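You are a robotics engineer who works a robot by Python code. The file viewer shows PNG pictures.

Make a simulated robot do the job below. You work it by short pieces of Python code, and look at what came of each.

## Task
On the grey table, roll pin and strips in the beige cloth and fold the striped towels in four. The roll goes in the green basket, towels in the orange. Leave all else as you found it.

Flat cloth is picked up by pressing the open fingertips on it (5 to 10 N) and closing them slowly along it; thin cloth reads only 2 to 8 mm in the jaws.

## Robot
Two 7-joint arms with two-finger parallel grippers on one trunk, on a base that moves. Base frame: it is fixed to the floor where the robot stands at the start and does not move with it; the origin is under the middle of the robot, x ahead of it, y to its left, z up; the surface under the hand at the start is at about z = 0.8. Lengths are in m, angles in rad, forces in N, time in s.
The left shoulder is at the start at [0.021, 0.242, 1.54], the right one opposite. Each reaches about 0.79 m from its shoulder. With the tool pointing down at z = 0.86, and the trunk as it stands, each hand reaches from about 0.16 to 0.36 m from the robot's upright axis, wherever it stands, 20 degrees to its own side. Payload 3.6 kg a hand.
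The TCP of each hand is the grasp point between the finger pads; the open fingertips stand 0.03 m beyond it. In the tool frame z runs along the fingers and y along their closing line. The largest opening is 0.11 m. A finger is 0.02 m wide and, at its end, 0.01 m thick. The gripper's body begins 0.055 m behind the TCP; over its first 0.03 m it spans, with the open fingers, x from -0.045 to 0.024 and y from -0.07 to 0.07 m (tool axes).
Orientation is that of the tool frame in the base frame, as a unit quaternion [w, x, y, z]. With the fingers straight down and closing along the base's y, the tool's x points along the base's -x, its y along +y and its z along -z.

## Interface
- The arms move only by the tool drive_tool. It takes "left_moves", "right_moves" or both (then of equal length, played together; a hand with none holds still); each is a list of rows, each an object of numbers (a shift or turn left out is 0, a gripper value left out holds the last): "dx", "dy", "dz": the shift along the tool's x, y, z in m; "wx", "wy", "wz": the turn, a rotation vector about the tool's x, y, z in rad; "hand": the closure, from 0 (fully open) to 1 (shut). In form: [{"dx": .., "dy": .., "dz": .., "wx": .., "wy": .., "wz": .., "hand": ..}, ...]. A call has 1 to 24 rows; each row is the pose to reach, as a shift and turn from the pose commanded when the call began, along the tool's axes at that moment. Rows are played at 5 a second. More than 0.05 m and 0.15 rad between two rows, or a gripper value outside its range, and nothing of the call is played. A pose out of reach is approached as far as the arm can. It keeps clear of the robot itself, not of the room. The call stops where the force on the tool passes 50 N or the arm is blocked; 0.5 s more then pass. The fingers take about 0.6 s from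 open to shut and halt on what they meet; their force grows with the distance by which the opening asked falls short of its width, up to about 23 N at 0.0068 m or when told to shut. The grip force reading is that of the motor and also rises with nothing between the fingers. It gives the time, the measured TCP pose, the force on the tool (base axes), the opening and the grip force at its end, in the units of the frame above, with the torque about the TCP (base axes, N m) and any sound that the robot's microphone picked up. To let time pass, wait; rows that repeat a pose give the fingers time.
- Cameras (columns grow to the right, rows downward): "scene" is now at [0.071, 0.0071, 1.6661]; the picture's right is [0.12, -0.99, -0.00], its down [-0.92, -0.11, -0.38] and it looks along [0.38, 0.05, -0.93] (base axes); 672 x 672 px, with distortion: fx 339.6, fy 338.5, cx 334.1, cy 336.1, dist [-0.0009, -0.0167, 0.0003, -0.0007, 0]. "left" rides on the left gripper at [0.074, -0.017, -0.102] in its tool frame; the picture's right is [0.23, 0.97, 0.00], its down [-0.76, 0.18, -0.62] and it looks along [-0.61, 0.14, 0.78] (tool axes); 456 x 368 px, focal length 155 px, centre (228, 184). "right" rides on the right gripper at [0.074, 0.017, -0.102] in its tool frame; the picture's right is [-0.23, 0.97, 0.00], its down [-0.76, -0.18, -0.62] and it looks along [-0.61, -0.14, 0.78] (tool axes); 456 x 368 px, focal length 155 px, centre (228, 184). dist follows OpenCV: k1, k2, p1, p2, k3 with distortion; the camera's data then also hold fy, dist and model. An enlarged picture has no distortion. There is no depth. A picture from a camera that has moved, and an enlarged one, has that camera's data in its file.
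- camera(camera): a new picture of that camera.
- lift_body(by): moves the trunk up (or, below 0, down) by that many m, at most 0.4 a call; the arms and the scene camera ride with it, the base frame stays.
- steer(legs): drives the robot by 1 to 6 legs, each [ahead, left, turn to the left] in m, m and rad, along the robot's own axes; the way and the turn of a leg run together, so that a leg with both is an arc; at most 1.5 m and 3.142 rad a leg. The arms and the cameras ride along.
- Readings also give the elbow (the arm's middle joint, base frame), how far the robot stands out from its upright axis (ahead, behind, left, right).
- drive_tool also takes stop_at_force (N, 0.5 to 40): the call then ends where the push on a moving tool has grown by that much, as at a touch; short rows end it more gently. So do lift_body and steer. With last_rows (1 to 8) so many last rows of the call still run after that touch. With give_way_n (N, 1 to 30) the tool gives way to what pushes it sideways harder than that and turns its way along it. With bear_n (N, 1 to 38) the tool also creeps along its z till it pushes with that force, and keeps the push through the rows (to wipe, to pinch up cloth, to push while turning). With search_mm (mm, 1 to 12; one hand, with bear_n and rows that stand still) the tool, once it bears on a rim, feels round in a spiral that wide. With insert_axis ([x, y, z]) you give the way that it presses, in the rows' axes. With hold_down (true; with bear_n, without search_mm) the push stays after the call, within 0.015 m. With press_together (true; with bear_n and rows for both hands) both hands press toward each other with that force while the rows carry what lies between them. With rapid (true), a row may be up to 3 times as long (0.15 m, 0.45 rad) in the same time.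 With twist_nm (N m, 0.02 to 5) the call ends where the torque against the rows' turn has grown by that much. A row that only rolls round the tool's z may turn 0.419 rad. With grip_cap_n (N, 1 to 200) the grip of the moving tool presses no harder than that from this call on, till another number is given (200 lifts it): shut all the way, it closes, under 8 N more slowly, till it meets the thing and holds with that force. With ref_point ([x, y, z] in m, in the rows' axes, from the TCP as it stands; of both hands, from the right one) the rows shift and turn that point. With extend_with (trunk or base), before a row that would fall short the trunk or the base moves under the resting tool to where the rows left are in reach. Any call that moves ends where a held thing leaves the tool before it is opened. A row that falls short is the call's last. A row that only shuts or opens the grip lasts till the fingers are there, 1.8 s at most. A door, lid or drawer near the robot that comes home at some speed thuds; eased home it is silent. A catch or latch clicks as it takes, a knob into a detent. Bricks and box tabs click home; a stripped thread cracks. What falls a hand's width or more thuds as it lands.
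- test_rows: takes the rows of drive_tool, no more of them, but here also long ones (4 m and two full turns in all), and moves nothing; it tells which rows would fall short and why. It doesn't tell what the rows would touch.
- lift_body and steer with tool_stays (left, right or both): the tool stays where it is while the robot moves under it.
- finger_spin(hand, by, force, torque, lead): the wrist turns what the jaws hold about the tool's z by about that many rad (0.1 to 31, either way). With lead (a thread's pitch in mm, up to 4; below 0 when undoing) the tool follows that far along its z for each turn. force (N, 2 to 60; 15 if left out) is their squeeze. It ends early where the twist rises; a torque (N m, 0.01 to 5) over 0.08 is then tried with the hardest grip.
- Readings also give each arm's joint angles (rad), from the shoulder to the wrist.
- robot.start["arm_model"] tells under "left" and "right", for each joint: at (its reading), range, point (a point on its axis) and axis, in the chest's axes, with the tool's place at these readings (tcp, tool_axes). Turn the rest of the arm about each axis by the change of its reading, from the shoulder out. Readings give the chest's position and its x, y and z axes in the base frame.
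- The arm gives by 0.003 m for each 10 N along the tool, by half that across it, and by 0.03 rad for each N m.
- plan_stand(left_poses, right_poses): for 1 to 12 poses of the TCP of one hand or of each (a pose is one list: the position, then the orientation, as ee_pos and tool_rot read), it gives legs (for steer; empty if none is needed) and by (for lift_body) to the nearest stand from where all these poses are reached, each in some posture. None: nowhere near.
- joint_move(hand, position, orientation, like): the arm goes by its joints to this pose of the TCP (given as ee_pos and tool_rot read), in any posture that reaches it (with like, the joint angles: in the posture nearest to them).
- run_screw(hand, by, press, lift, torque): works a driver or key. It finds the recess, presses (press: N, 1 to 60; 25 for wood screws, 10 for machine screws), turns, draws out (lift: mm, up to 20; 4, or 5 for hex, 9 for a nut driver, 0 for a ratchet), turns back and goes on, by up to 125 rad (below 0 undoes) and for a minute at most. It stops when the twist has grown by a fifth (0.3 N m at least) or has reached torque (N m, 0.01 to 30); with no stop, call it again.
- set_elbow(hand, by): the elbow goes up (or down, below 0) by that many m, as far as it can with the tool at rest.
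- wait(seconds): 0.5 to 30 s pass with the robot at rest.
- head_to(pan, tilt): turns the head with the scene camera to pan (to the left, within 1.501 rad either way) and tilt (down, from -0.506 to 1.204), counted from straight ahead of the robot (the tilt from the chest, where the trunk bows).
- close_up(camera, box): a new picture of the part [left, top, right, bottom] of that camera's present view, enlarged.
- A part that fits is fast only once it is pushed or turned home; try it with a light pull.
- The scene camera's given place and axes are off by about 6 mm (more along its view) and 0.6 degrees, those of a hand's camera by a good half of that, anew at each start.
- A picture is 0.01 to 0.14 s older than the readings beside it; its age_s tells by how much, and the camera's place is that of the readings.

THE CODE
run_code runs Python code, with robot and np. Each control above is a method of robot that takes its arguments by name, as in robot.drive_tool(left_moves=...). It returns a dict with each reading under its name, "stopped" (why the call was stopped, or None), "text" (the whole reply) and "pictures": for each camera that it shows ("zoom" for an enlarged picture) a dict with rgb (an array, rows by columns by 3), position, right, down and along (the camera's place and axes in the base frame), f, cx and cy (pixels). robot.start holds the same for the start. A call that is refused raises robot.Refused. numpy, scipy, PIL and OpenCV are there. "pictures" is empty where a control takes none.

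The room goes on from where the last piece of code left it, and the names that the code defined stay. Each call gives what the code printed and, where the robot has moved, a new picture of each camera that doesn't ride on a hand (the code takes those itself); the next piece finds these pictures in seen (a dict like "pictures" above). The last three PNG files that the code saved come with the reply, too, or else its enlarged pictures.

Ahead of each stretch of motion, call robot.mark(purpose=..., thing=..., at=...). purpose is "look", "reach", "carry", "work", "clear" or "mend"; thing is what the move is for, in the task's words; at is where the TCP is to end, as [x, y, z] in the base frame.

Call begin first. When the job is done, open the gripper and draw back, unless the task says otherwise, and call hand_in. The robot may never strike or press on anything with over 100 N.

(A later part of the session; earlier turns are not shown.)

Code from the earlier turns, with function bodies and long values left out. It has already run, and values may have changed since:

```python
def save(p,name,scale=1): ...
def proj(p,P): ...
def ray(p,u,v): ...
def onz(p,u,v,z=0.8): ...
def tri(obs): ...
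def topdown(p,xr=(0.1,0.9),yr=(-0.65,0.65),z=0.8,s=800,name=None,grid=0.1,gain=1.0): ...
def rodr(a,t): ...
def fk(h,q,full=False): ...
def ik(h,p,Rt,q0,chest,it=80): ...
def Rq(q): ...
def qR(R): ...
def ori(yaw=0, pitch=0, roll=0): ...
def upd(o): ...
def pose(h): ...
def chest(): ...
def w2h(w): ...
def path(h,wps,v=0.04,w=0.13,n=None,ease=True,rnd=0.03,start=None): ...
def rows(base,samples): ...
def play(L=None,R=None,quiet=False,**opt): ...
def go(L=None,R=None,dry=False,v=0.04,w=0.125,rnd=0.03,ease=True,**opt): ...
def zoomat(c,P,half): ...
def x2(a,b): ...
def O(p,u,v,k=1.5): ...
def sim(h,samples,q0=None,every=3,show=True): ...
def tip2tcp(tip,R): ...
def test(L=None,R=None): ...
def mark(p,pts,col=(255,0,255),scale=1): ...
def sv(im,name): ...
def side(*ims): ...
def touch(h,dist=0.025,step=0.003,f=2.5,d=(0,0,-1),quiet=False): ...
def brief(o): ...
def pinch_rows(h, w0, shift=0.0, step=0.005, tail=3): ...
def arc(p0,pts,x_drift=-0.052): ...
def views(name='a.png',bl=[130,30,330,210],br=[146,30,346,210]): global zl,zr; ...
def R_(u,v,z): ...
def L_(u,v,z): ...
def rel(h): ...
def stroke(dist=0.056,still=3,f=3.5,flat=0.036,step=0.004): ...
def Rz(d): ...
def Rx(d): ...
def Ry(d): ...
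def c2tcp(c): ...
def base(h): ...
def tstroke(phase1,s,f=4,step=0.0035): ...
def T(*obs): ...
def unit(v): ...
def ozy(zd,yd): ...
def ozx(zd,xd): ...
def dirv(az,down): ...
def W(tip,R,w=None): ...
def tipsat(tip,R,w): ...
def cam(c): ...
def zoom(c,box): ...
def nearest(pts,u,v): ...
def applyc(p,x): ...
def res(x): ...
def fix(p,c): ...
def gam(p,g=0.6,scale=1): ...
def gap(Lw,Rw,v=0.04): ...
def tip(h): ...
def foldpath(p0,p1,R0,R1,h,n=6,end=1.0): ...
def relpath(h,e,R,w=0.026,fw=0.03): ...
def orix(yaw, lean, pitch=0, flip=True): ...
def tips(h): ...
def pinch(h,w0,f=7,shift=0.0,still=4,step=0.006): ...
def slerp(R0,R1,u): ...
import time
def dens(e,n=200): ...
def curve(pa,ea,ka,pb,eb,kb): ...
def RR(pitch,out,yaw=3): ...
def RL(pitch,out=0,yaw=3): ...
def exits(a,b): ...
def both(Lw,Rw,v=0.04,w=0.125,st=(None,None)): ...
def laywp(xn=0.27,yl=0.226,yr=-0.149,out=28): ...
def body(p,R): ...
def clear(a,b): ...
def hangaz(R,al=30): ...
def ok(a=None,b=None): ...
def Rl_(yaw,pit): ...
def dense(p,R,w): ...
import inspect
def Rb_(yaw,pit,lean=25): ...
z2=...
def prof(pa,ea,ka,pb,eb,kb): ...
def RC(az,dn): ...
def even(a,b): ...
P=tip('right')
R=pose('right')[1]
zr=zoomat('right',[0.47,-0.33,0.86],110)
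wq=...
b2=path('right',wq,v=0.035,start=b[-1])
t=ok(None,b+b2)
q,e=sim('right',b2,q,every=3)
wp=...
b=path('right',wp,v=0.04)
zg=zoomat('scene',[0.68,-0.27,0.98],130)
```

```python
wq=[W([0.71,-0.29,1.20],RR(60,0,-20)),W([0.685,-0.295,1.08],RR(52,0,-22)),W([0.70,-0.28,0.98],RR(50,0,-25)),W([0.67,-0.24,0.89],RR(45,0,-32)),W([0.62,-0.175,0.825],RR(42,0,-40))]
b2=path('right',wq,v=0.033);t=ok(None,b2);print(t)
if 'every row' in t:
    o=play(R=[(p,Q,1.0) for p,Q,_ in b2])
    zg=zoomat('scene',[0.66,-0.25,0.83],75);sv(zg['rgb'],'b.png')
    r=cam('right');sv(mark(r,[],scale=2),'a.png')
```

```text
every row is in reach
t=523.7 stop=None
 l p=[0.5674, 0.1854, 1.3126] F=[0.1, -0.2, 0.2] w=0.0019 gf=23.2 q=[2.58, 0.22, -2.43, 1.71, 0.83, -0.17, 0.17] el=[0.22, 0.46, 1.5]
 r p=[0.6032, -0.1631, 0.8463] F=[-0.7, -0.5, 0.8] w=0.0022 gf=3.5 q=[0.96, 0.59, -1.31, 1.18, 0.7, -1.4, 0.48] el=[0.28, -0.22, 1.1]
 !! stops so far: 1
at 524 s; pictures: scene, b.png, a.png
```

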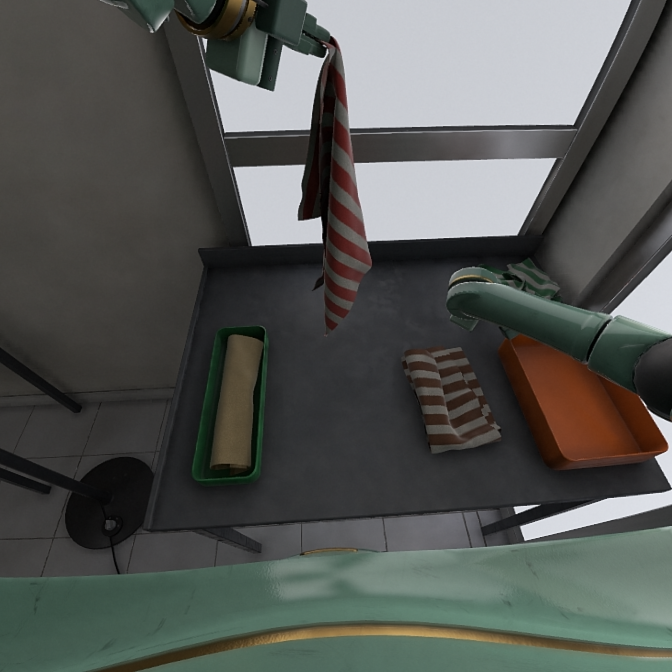

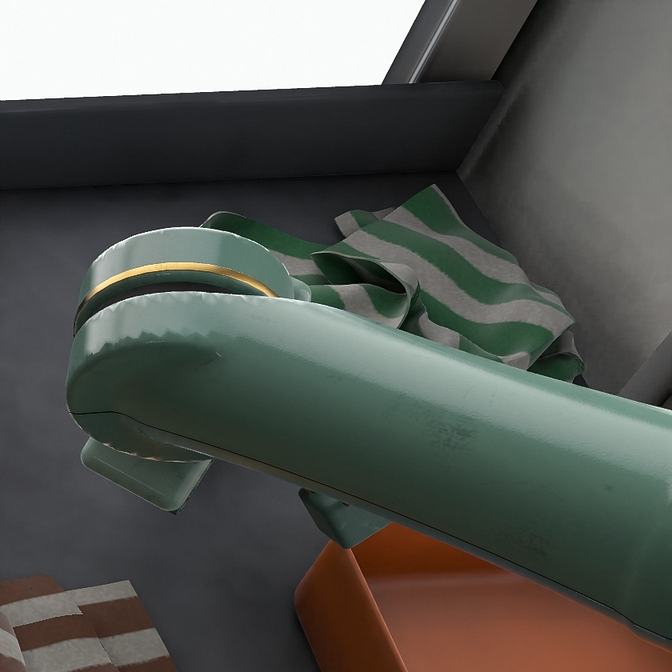

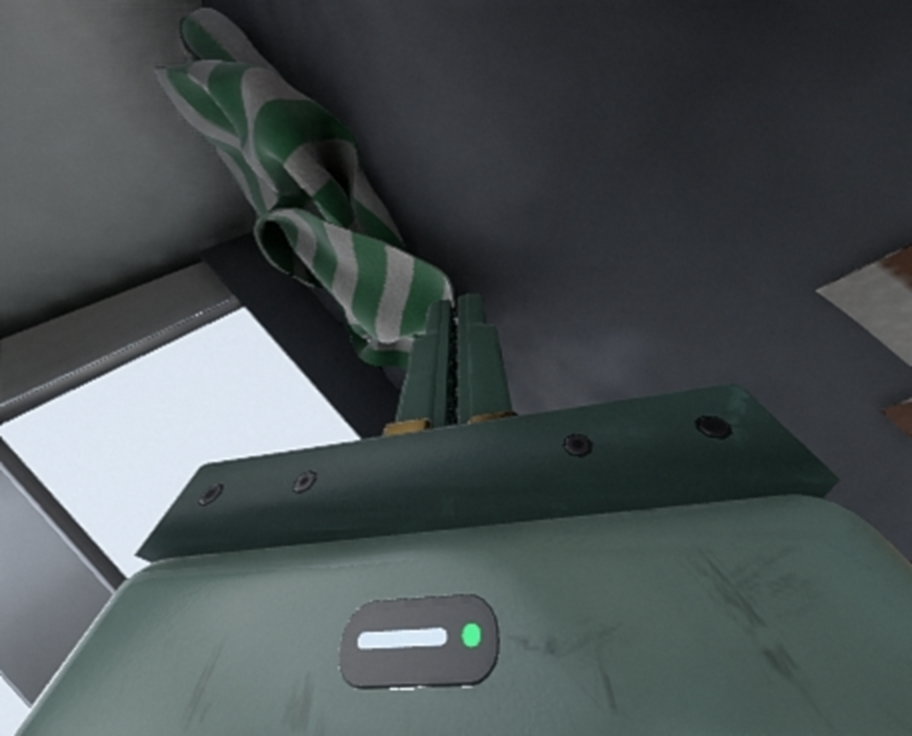

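```python
P=tip('right');R=pose('right')[1]
P1=P+[-0.008,0.008,-0.006]
Rbp=Rb_(-88,4,20)
s1=[(tip2tcp(P1,R),R,1.0),(tip2tcp(P1,R),R,w2h(0.018))]
s2=path('right',[W(P1-0.035*R[:,2],R,0.025),W([0.47,-0.11,0.91],slerp(R,Rbp,0.55),0.035),W([0.315,-0.08,0.875],Rbp,0.04)],v=0.04,w=0.14,rnd=0.015,start=s1[-1])
t=ok(None,s1+s2);print(t);q,e=sim('right',s1+s2,every=3)
if 'every row' in t:
    robot.mark(purpose="mend",thing="brown striped towel",at=[0.31,-0.075,0.84])
    o=play(R=s1+s2)
    zr=zoomat('right',[0.31,-0.08,0.81],90);sv(mark(zr,[],scale=2),'a.png')
    zg=zoomat('scene',[0.66,-0.25,0.83],75);sv(zg['rgb'],'b.png')
```

```text
every row is in reach
r 0 [ 0.595 -0.155  0.84 ] el [ 0.28 -0.22  1.09] q [ 0.95  0.59 -1.31  1.2   0.69 -1.42  0.51] err 0.0002
r 3 [ 0.556 -0.133  0.879] el [ 0.27 -0.25  1.1 ] q [ 0.93  0.68 -1.27  1.5   0.85 -1.69  0.56] err 0.0000
r 6 [ 0.467 -0.102  0.932] el [ 0.26 -0.28  1.12] q [ 0.96  0.8  -1.24  1.91  1.34 -2.13  0.55] err 0.0000
r 9 [ 0.362 -0.08   0.914] el [ 0.24 -0.29  1.12] q [ 0.91  0.84 -1.36  2.15  1.59 -2.32  0.66] err 0.0000
r 11 [ 0.313 -0.07   0.903] el [ 0.24 -0.29  1.11] q [ 0.89  0.83 -1.43  2.23  1.67 -2.38  0.72] err 0.0000
t=526.9 stop=None
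 l p=[0.5674, 0.1856, 1.3125] F=[0.3, -0.1, 0.0] w=0.0019 gf=23.1 q=[2.58, 0.22, -2.43, 1.71, 0.83, -0.17, 0.17] el=[0.22, 0.46, 1.5]
 r p=[0.313, -0.0698, 0.9025] F=[-0.3, 0.1, 0.1] w=0.0392 gf=0.0 q=[0.91, 0.83, -1.46, 2.23, 1.66, -2.36, 0.73] el=[0.24, -0.29, 1.11]
 !! stops so far: 1
at 527 s; pictures: scene, a.png, b.png
```

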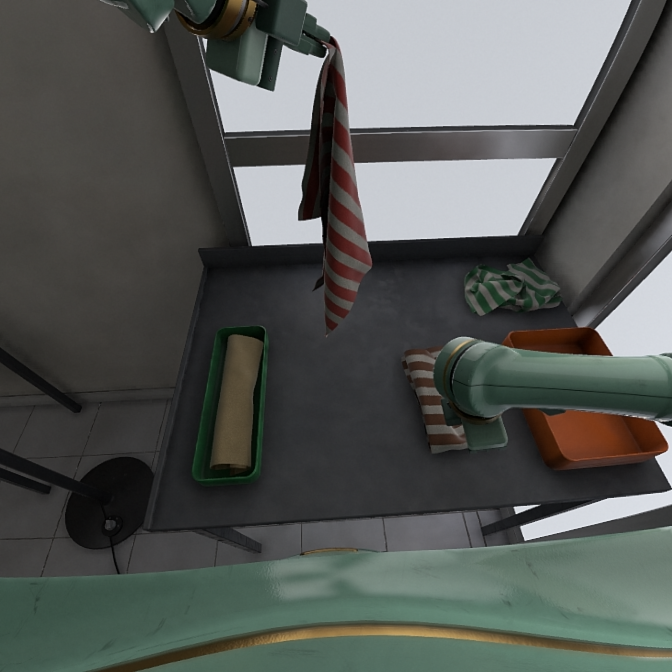

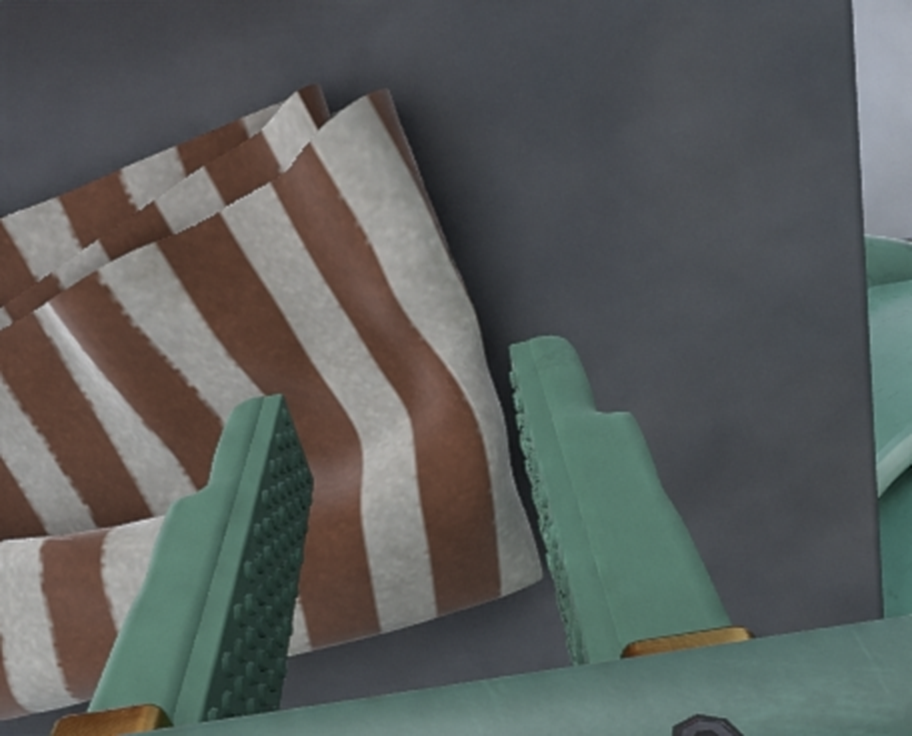

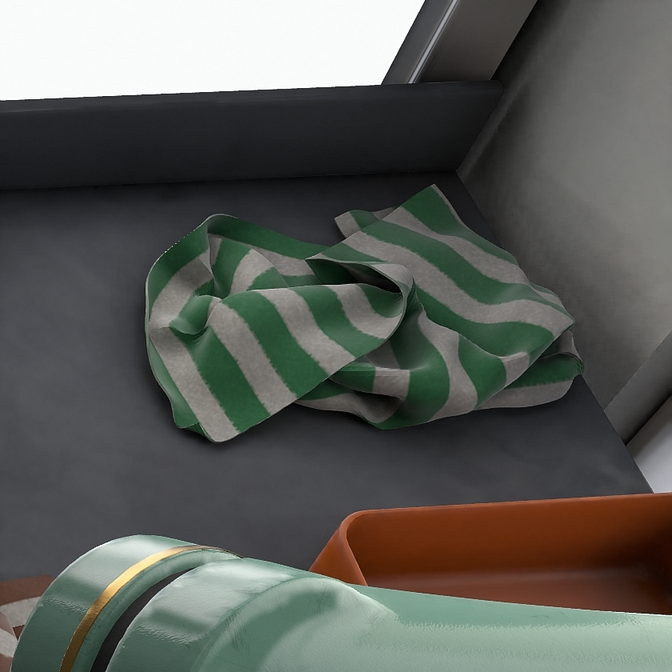

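```python
A0=T((z2,145,502,1),(zr,541,578,2));A1=T((z2,318,470,1),(zr,388,90,2));A2=T((z2,320,440,1),(zr,318,85,2))
curve(z2,[(200,494),(240,490),(280,480)],1,zr,np.array([(541,578),(515,480),(500,400),(475,310),(440,220),(388,90)]),2)
print('b1');curve(z2,[(180,480),(215,482),(250,465),(280,450)],1,zr,np.array([(500,595),(492,480),(470,400),(420,335),(385,280),(345,200),(310,145)]),2)
```

```text
[ 0.2936 -0.019   0.812 ] [0.0017 0.0017]
[ 0.3162 -0.1479  0.8087] [0.0002 0.0002]
[ 0.3311 -0.1482  0.8244] [0.0016 0.0016]
[ 0.299 -0.061  0.807] 0.0 59
[ 0.303 -0.09   0.805] 0.0001 102
[ 0.309 -0.118  0.81 ] 0.0 147
b1
[ 0.305 -0.044  0.82 ] 0.0 36
[ 0.362 -0.136  0.641] 0.0 164
[ 0.345 -0.131  0.735] 0.0 169
[ 0.332 -0.127  0.804] 0.0 173
at 527 s; pictures: none, as the robot has not moved
```

```python
Rbp=Rb_(-81,6,20)
Pb=np.array([0.314,-0.087,0.822])
o=go(R=[W(Pb,Rbp,0.042)],v=0.02,quiet=True)
o=touch('right',0.022,0.003,2.5);print(tip('right'))
zr=zoomat('right',[0.31,-0.08,0.81],75);sv(mark(zr,[],scale=2),'a.png')
```

```text
t=530.0 stop=stopped in row 7 (right hand): the force on the tool changed by as much as was asked; the commanded pose now lies on the row's line, as far along as the tool got
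 l p=[0.567, 0.1855, 1.3127] F=[0.0, 0.0, 0.2] w=0.0019 gf=23.2 q=[2.58, 0.22, -2.43, 1.71, 0.83, -0.17, 0.17] el=[0.22, 0.46, 1.5]
 r p=[0.3093, -0.0776, 0.835] F=[-0.5, -0.7, 2.1] w=0.0421 gf=0.0 q=[0.73, 0.83, -1.47, 2.1, 1.24, -2.1, 0.4] el=[0.21, -0.29, 1.08]
 !! stops so far: 1
 !! stopped in row 7 (right hand): the force on the tool changed by as much as was asked; the commanded pose now lies on the row's line, as far along as the tool got
[ 0.3137 -0.0873  0.807 ]
at 530 s; pictures: scene, a.png
```

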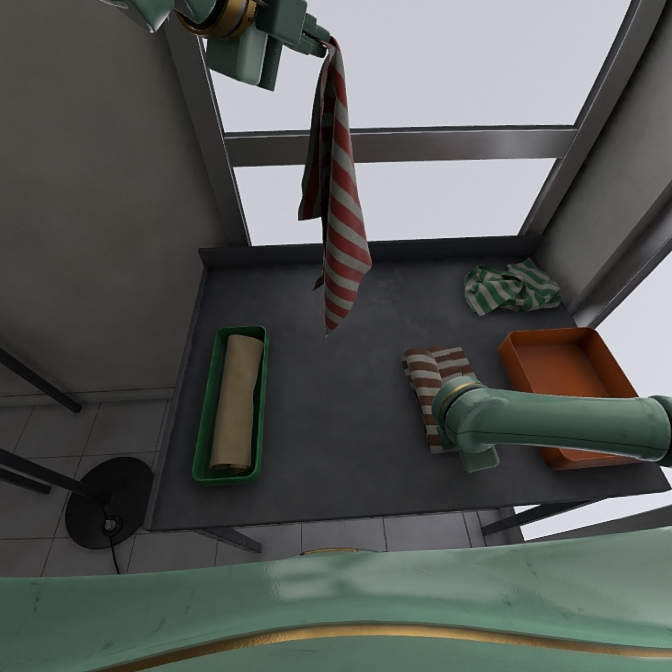

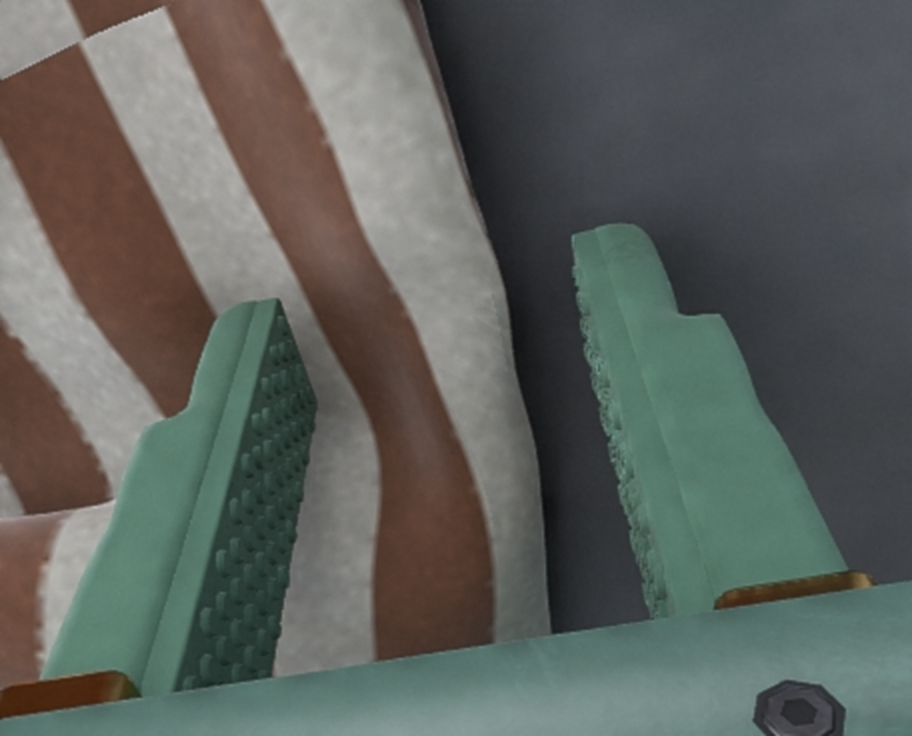

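```python
o=pinch('right',0.042,f=4,shift=-0.75,still=2,step=0.006)
print(tip('right'))
zr=zoomat('right',[0.32,-0.08,0.82],90);sv(mark(zr,[],scale=2),'a.png')
```

```text
press [ 0.3096 -0.0777  0.8349] [-1.6, -3.2, 5.5]
t=537.9 stop=None
 l p=[0.567, 0.1855, 1.3127] F=[0.1, 0.0, 0.3] w=0.0019 gf=22.6 q=[2.58, 0.22, -2.43, 1.71, 0.83, -0.17, 0.17] el=[0.22, 0.46, 1.5]
 r p=[0.3231, -0.0747, 0.8342] F=[-1.4, -0.6, 4.2] w=0.0051 gf=3.9 q=[0.75, 0.81, -1.45, 2.06, 1.25, -2.08, 0.36] el=[0.22, -0.28, 1.08]
 !! stops so far: 1
[ 0.3277 -0.0843  0.8061]
at 538 s; pictures: scene, a.png
```

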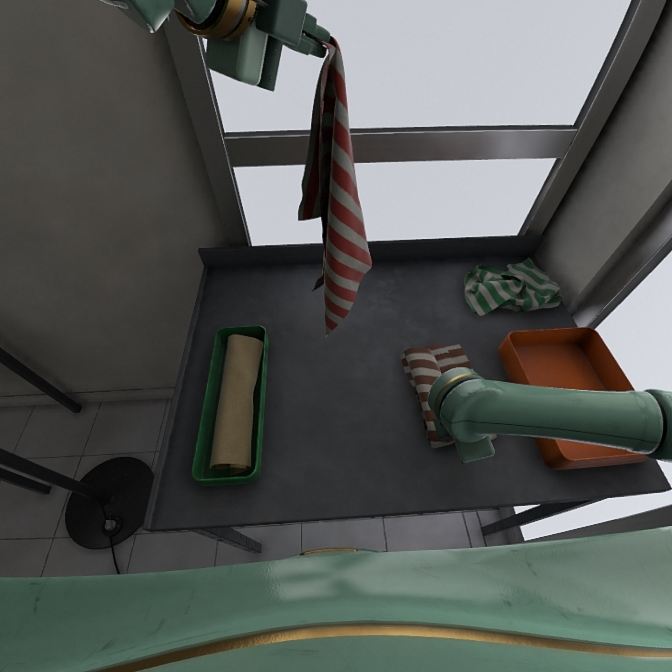

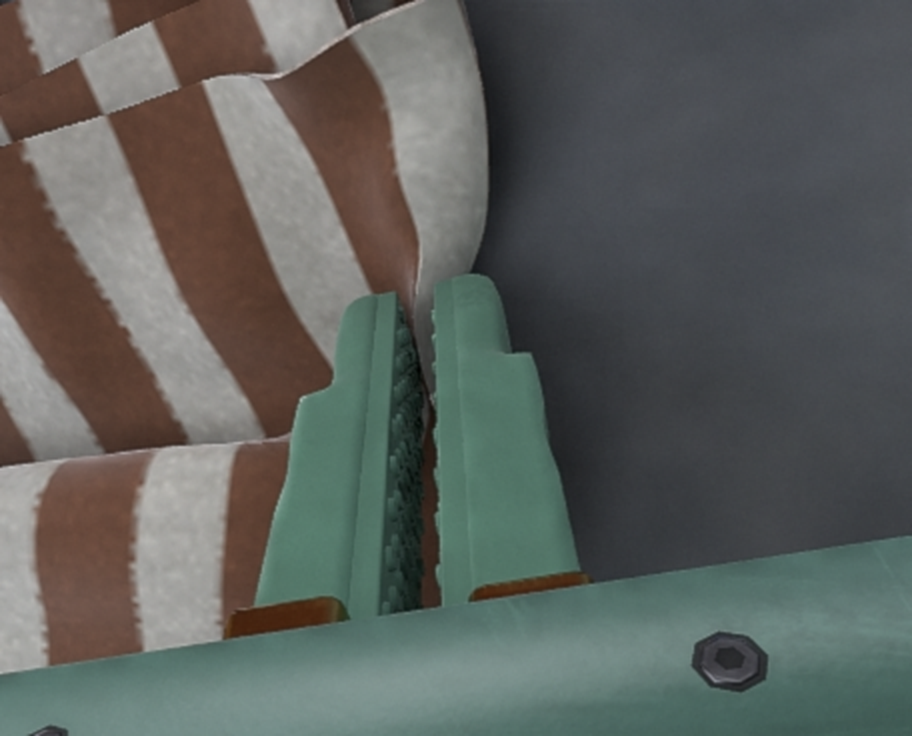

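```python
wp=[W([0.345,-0.085,0.86],Rb_(-81,14,20)),W([0.41,-0.087,0.96],Rb_(-82,22,20)),W([0.47,-0.10,1.06],Rb_(-83,28,20)),W([0.54,-0.21,1.075],Rb_(-83,30,20)),W([0.572,-0.288,1.055],Rb_(-83,32,20))]
b=path('right',wp,v=0.03);t=ok(None,b);print(t,len(b));q,e=sim('right',b,show=False);print(e[:,1].min())
if 'every row' in t:
    robot.mark(purpose="mend",thing="brown striped towel",at=[0.322,-0.303,0.851])
    o=play(R=[(p,Q,1.0) for p,Q,_ in b])
    time.sleep(1.0)
    r=cam('right');sv(mark(r,[],scale=2),'a.png')
    zs=zoomat('scene',[0.56,-0.29,0.94],110);sv(zs['rgb'],'b.png')
```

```text
every row is in reach 20
-0.3565209515949537
t=542.4 stop=None
 l p=[0.5675, 0.1853, 1.3124] F=[0.3, -0.2, 0.0] w=0.0019 gf=23.1 q=[2.58, 0.22, -2.43, 1.71, 0.83, -0.17, 0.17] el=[0.22, 0.46, 1.5]
 r p=[0.5567, -0.2811, 1.0772] F=[-1.2, -0.4, 0.3] w=0.0022 gf=22.6 q=[1.04, 1.18, -0.91, 1.77, 1.29, -1.63, -0.51] el=[0.2, -0.36, 1.2]
 !! stops so far: 1
at 544 s; pictures: scene, a.png, b.png
```

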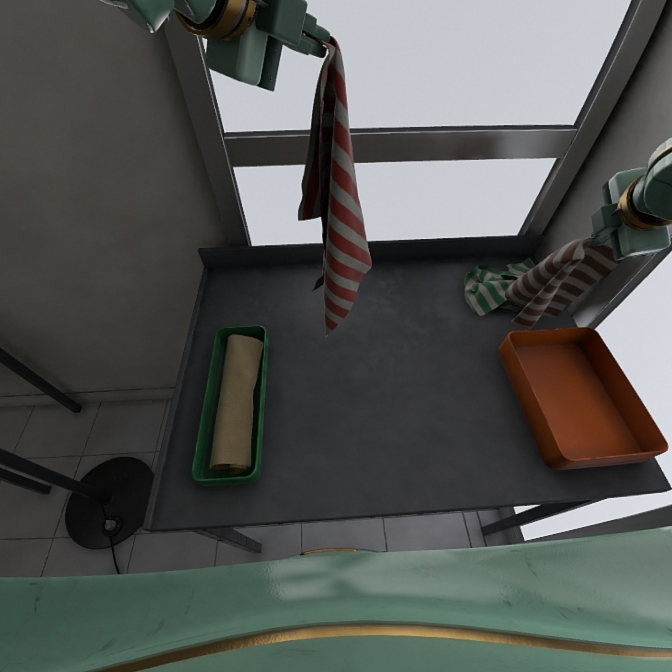

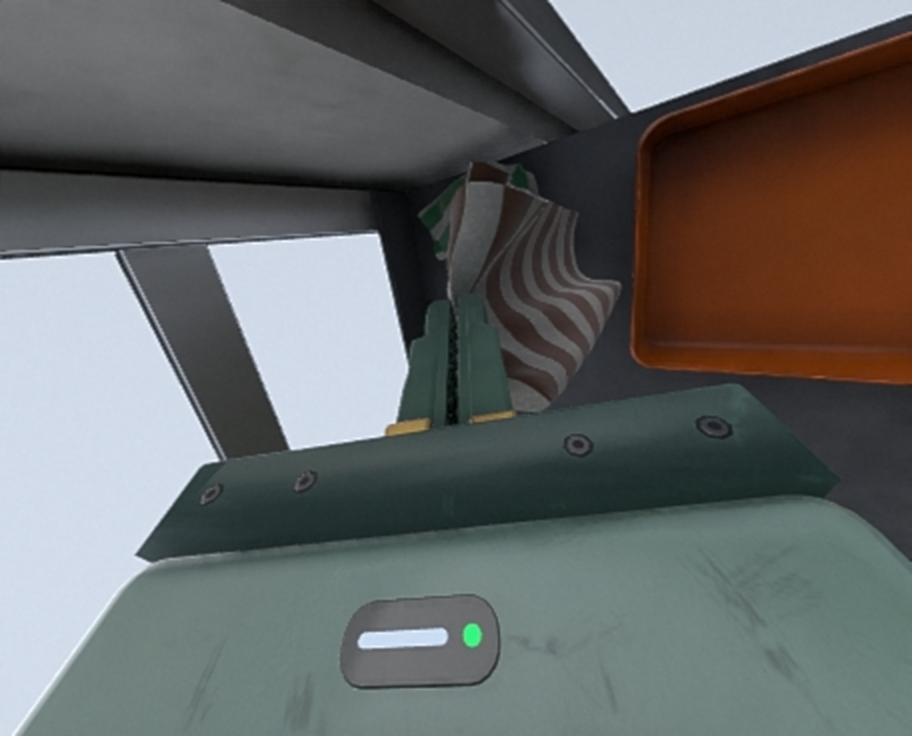

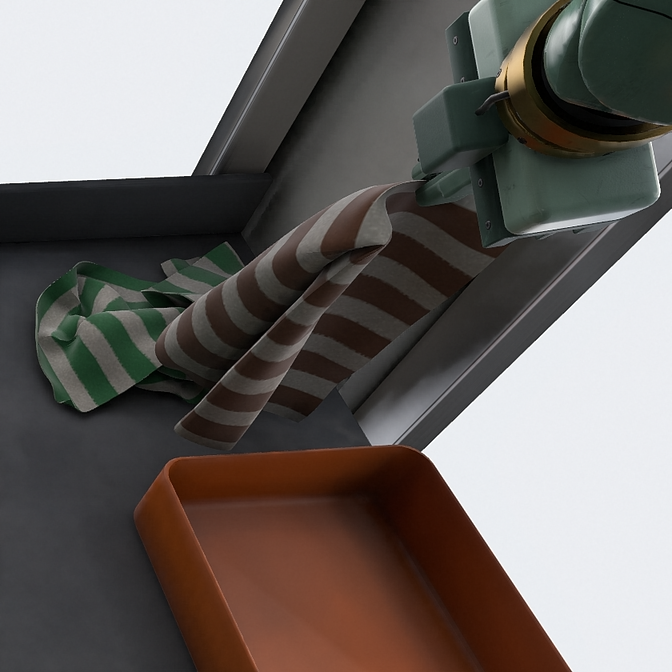

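```python
zr=zoom('right',[195,60,335,215]);sv(gam(mark(zr,[],scale=2),1.6) if gam.__code__.co_argcount>1 else mark(zr,[],scale=2),'a.png')
zs=zoomat('scene',[0.59,-0.29,0.95],70);sv(gam(zs['rgb'],1.6),'b.png')
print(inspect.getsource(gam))
```

```text
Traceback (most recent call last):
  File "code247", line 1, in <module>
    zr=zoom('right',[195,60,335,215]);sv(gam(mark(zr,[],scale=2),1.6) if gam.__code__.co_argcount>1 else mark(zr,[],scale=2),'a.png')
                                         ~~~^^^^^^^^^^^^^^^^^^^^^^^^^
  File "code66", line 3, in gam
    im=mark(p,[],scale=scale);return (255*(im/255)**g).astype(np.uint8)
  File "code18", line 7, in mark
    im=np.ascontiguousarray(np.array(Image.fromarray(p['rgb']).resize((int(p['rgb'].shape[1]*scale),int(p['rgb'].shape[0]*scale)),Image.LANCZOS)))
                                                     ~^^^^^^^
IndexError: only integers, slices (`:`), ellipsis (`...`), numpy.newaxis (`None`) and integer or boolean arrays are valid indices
at 545 s; pictures: 1043_zoom.png
```

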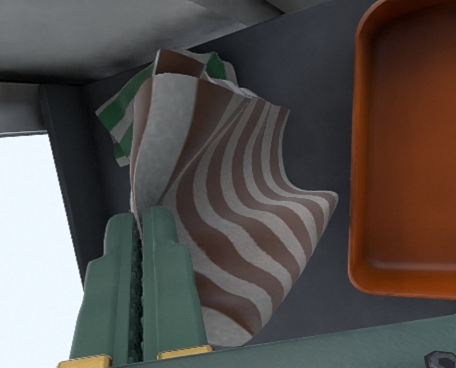

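```python
zr=zoom('right',[205,70,305,151]);sv(gam(zr,0.7,2),'a.png')
zs=zoomat('scene',[0.59,-0.29,0.95],70);sv(gam(zs,0.7,1),'b.png')
```

```text
at 545 s; pictures: a.png, b.png
```

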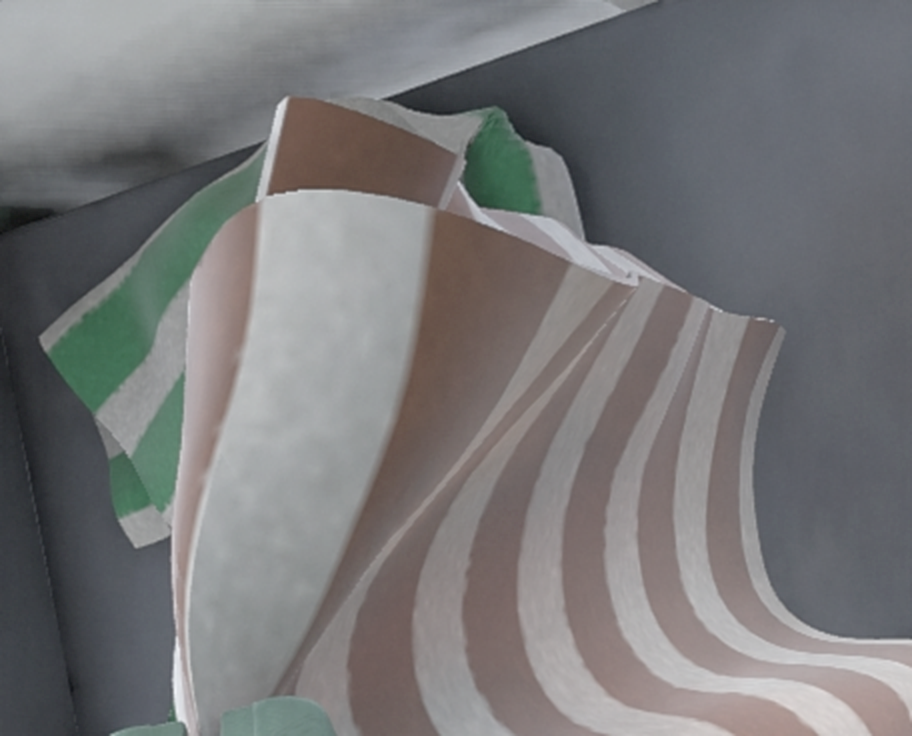

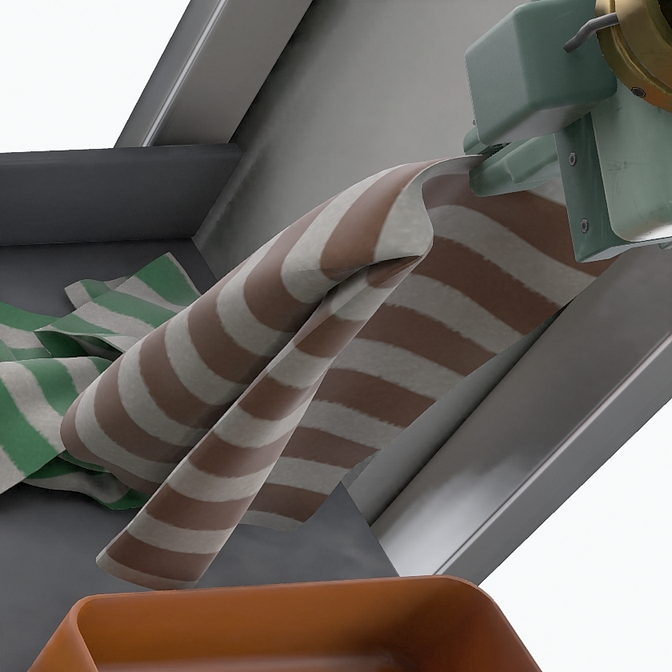

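```python
wp=[W([0.574,-0.288,1.0],Rb_(-82,35,20)),W([0.515,-0.293,0.988],Rb_(-80,38,20)),W([0.46,-0.299,0.965],Rb_(-79,38,20)),W([0.412,-0.304,0.932],Rb_(-79,35,20)),W([0.375,-0.308,0.895],Rb_(-79,31,20))]
b=path('right',wp,v=0.022)
wq=[W([0.345,-0.312,0.855],Rb_(-79,27,20)),W([0.328,-0.314,0.83],Rb_(-79,24,20))]
b2=path('right',wq,v=0.02,start=b[-1])
t=ok(None,b+b2);print(t,len(b));q,e=sim('right',b+b2,every=3)
if 'every row' in t and e[:,1].min()>-0.41:
    o=play(R=[(p,Q,1.0) for p,Q,_ in b])
    r=cam('right');sv(gam(r,0.8,2),'a.png')
    zs=zoomat('scene',[0.45,-0.29,0.86],80);sv(zs['rgb'],'b.png')
```

```text
every row is in reach 15
r 0 [ 0.557 -0.281  1.065] el [ 0.19 -0.36  1.2 ] q [ 1.01  1.18 -0.92  1.77  1.24 -1.58 -0.52] err 0.0000
r 3 [ 0.537 -0.282  1.021] el [ 0.17 -0.37  1.19] q [ 0.86  1.25 -0.94  1.84  1.06 -1.36 -0.47] err 0.0000
r 6 [ 0.478 -0.288  1.002] el [ 0.12 -0.39  1.23] q [ 0.71  1.45 -0.98  2.04  0.89 -1.18 -0.33] err 0.0000
r 9 [ 0.423 -0.294  0.974] el [ 0.1  -0.4   1.26] q [ 0.59  1.58 -1.06  2.16  0.7  -1.06 -0.17] err 0.0000
r 12 [ 0.375 -0.299  0.936] el [ 0.09 -0.4   1.26] q [ 0.5   1.62 -1.16  2.2   0.56 -1.03 -0.06] err 0.0000
r 15 [ 0.351 -0.302  0.908] el [ 0.09 -0.4   1.26] q [ 0.45  1.61 -1.21  2.18  0.49 -1.02 -0.02] err 0.0002
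r 18 [ 0.321 -0.305  0.866] el [ 0.09 -0.4   1.24] q [ 0.4   1.55 -1.27  2.12  0.44 -1.02  0.  ] err 0.0000
r 19 [ 0.315 -0.306  0.856] el [ 0.09 -0.4   1.23] q [ 0.39  1.53 -1.28  2.11  0.44 -1.02 -0.  ] err 0.0002
t=547.9 stop=None
 l p=[0.5673, 0.1853, 1.3125] F=[0.4, 0.1, -0.1] w=0.0019 gf=23.2 q=[2.58, 0.22, -2.43, 1.71, 0.83, -0.17, 0.17] el=[0.22, 0.46, 1.5]
 r p=[0.358, -0.298, 0.9198] F=[-0.7, -0.4, 0.1] w=0.0022 gf=23.0 q=[0.45, 1.61, -1.17, 2.2, 0.53, -1.04, -0.02] el=[0.09, -0.4, 1.26]
 !! stops so far: 1
at 549 s; pictures: scene, a.png, b.png
```

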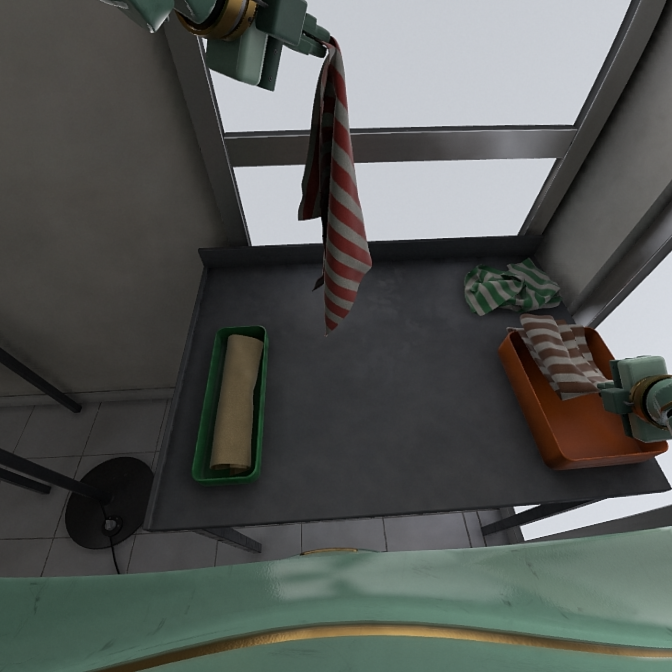

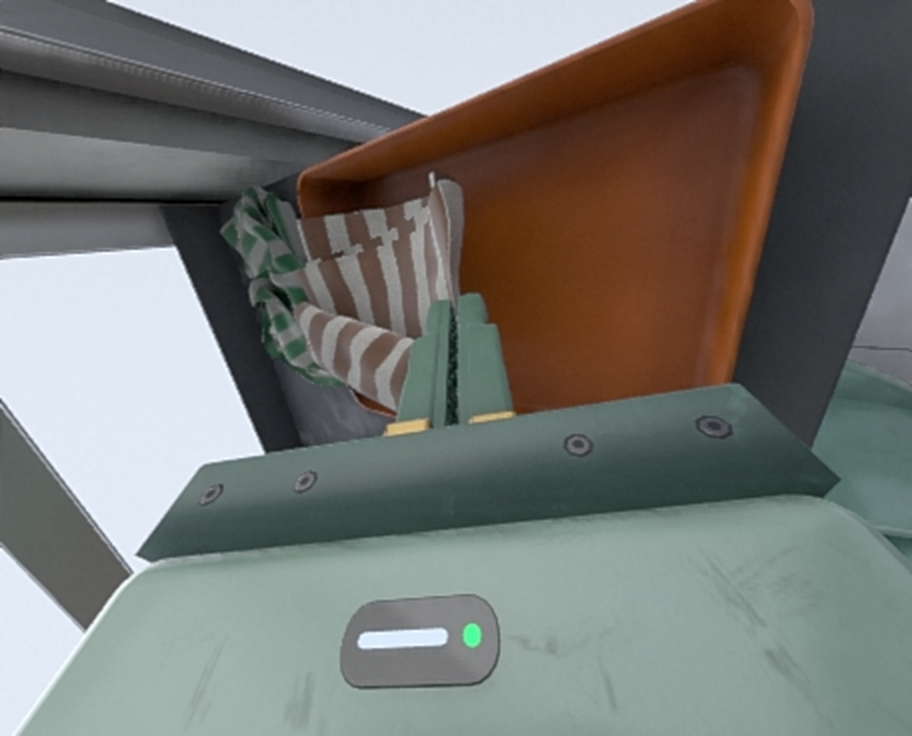

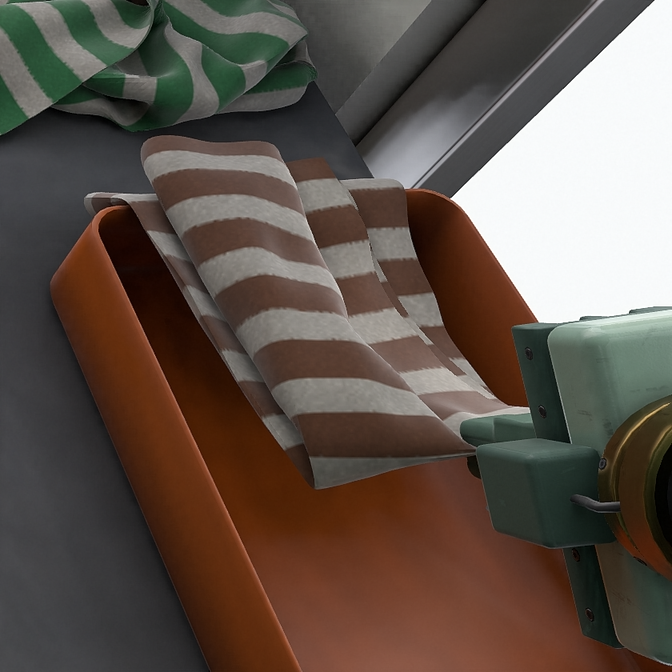

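```python
wq=[W([0.34,-0.313,0.858],Rb_(-79,27,20)),W([0.318,-0.317,0.832],Rb_(-79,24,20))]
b2=path('right',wq,v=0.018)
o=play(R=[(p,Q,1.0) for p,Q,_ in b2],stop_at_force=6)
r=cam('right');sv(gam(r,0.8,2),'a.png')
zs=zoomat('scene',[0.42,-0.29,0.83],75);sv(zs['rgb'],'b.png')
```

```text
t=553.3 stop=None
 l p=[0.5672, 0.1853, 1.3126] F=[0.4, 0.0, 0.0] w=0.0019 gf=23.0 q=[2.58, 0.22, -2.43, 1.71, 0.83, -0.17, 0.17] el=[0.22, 0.46, 1.5]
 r p=[0.3048, -0.3091, 0.8578] F=[-0.8, -0.3, 0.4] w=0.0022 gf=23.1 q=[0.34, 1.56, -1.26, 2.13, 0.4, -1.0, 0.04] el=[0.09, -0.4, 1.24]
 !! stops so far: 1
at 553 s; pictures: scene, a.png, b.png
```

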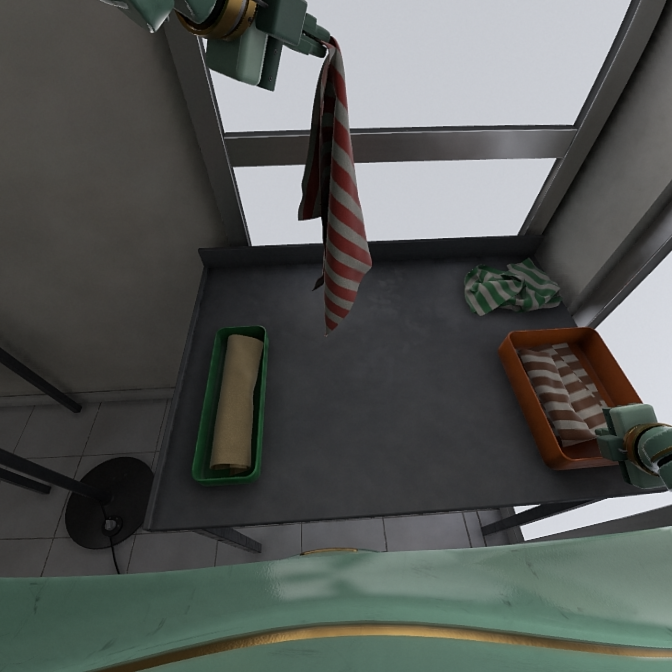

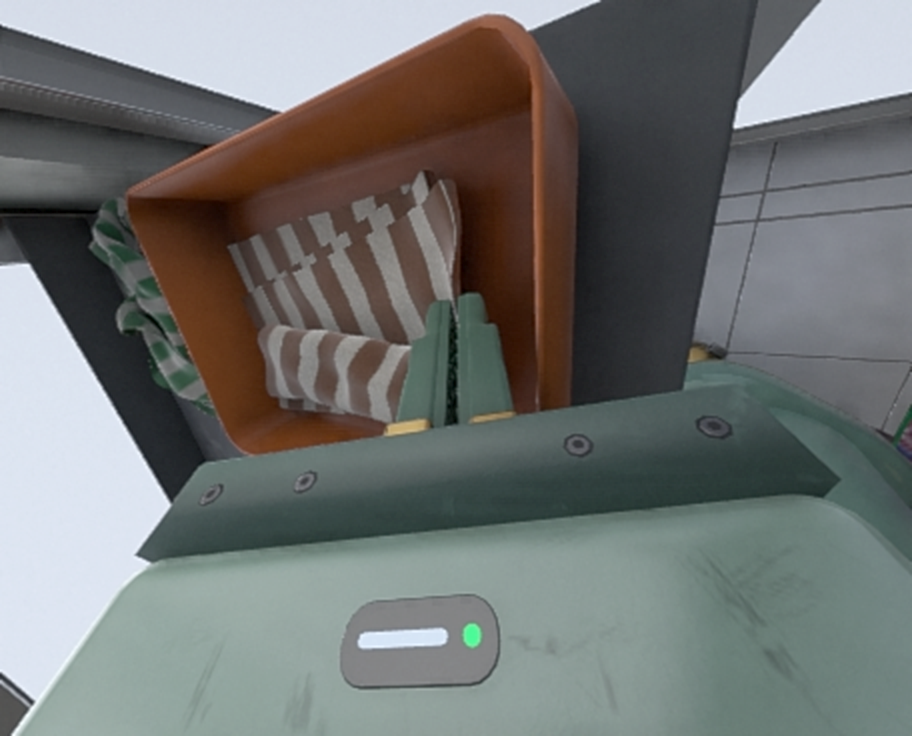

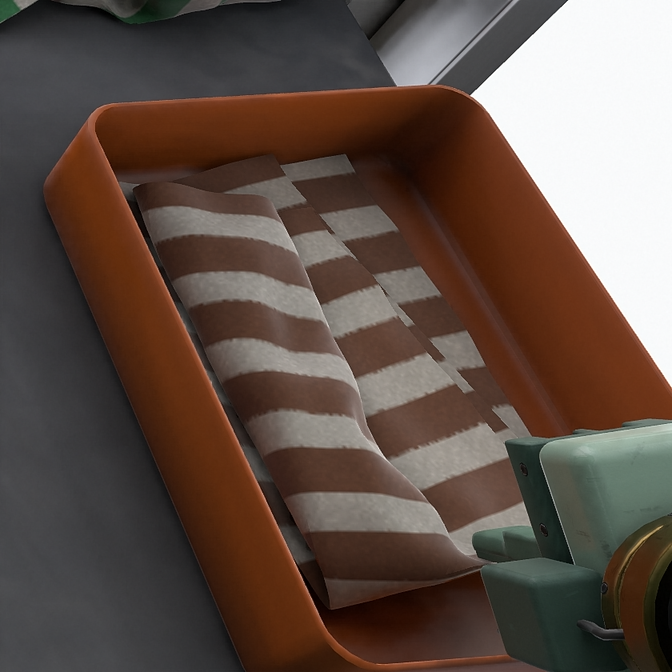

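```python
R1=Rb_(-79,26,20);P1=np.array([0.309,-0.322,0.825])
s1=path('right',[W(P1,R1)],v=0.008);s1=[(p,Q,1.0) for p,Q,_ in s1]+[(tip2tcp(P1,R1),R1,w2h(0.018))]
Rs=ori(4,6,0)
s2=path('right',[W(P1+[-0.012,0.004,0.032],R1,0.02),W([0.36,-0.295,0.905],slerp(R1,Rs,0.35),0.035),W([0.46,-0.28,0.885],Rs,0.055)],v=0.03,w=0.15,rnd=0.012,start=s1[-1])
t=ok(None,s1+s2);print(t);q,e=sim('right',s1+s2,every=3)
if 'every row' in t:
    robot.mark(purpose="mend",thing="brown striped towel",at=[0.47,-0.28,0.845])
    o=play(R=s1+s2)
    zr=zoomat('right',[0.45,-0.30,0.815],120);sv(gam(zr,0.8,2),'a.png')
    zs=zoomat('scene',[0.42,-0.29,0.83],75);sv(zs['rgb'],'b.png')
```

```text
every row is in reach
r 0 [ 0.3   -0.312  0.854] el [ 0.09 -0.4   1.24] q [ 0.32  1.56 -1.28  2.12  0.33 -0.99  0.08] err 0.0000
r 3 [ 0.289 -0.312  0.865] el [ 0.09 -0.4   1.25] q [ 0.31  1.61 -1.29  2.17  0.28 -0.99  0.14] err 0.0000
r 6 [ 0.318 -0.299  0.908] el [ 0.09 -0.4   1.27] q [ 0.41  1.64 -1.16  2.24  0.72 -1.12  0.17] err 0.0000
r 9 [ 0.363 -0.287  0.931] el [ 0.11 -0.4   1.24] q [ 0.54  1.53 -1.02  2.14  1.18 -1.33  0.31] err 0.0000
r 12 [ 0.403 -0.284  0.924] el [ 0.13 -0.38  1.21] q [ 0.63  1.38 -0.95  1.93  1.43 -1.44  0.51] err 0.0000
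r 15 [ 0.442 -0.281  0.917] el [ 0.16 -0.37  1.18] q [ 0.7   1.25 -0.92  1.7   1.61 -1.5   0.7 ] err 0.0000
r 17 [ 0.457 -0.28   0.915] el [ 0.17 -0.36  1.17] q [ 0.73  1.2  -0.91  1.61  1.66 -1.51  0.78] err 0.0002
t=557.6 stop=None
 l p=[0.5674, 0.1852, 1.3124] F=[0.3, 0.0, 0.0] w=0.0019 gf=22.5 q=[2.58, 0.22, -2.43, 1.71, 0.82, -0.17, 0.17] el=[0.22, 0.46, 1.5]
 r p=[0.4575, -0.2796, 0.9146] F=[-0.8, -0.3, 0.0] w=0.0537 gf=0.0 q=[0.75, 1.2, -0.93, 1.61, 1.66, -1.5, 0.78] el=[0.17, -0.36, 1.17]
 !! stops so far: 1
at 558 s; pictures: scene, a.png, b.png
```

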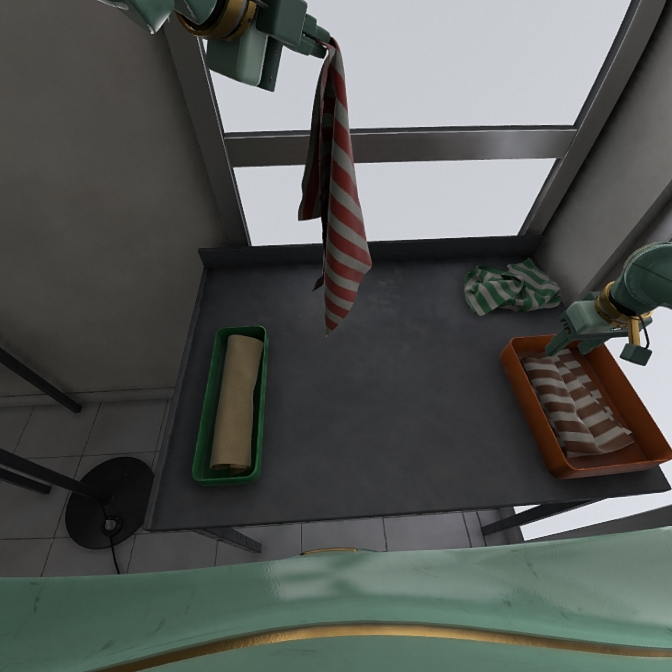

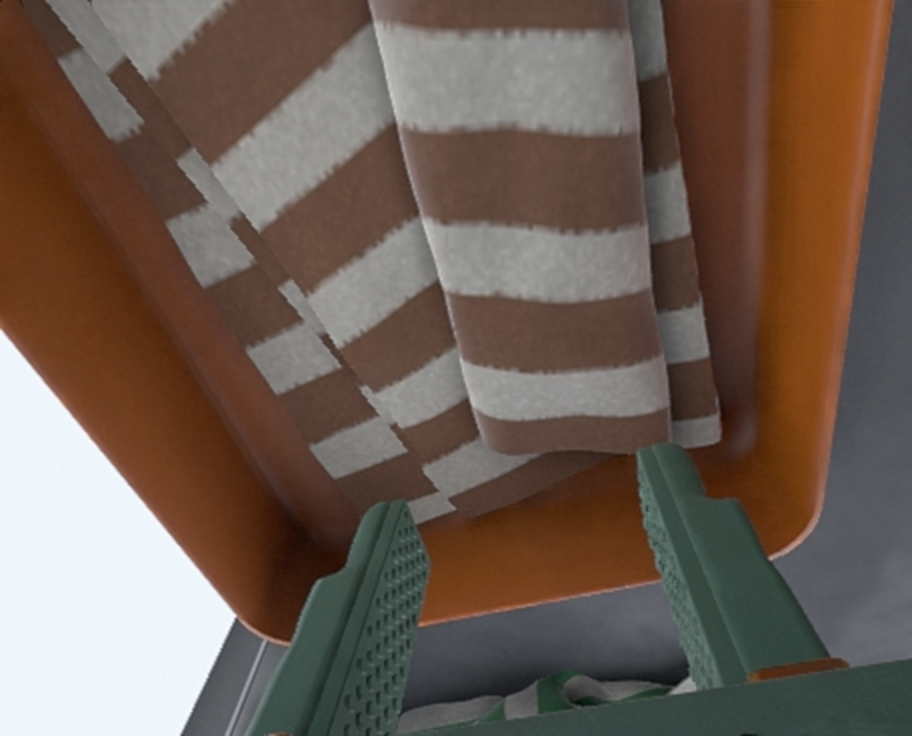

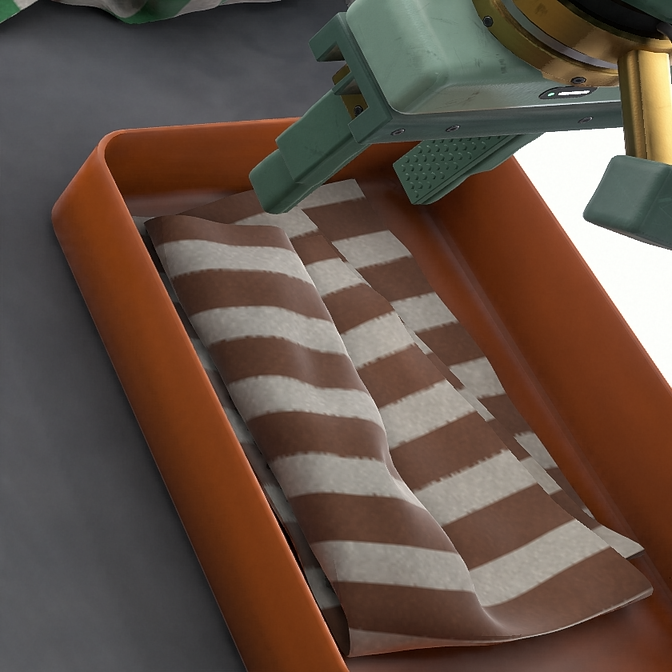

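```python
s=cam('scene');s0=fix(robot.start['pictures']['scene'],'scene') if 'pictures' in robot.start else None
a0=topdown(s0,xr=(0.18,0.62),yr=(-0.48,-0.14),z=0.855,s=1400,grid=0.05)
a1=topdown(s,xr=(0.18,0.62),yr=(-0.48,-0.14),z=0.855,s=1400,grid=0.05)
sv(side(a0,a1),'a.png')
print(zr['position'])
for nm,uv in dict(tubeR_far=(480,440),tubeL_far=(668,440),upperCorner=(460,515),lowerL=(720,442)).items(): print(nm,onz(zr,uv[0]/2,uv[1]/2,0.82))
```

```text
[ 0.3746 -0.2692  1.0103]
tubeR_far [ 0.4742 -0.2968  0.82  ]
tubeL_far [ 0.4853 -0.2311  0.82  ]
upperCorner [ 0.5042 -0.3111  0.82  ]
lowerL [ 0.4892 -0.2128  0.82  ]
at 558 s; pictures: a.png
```

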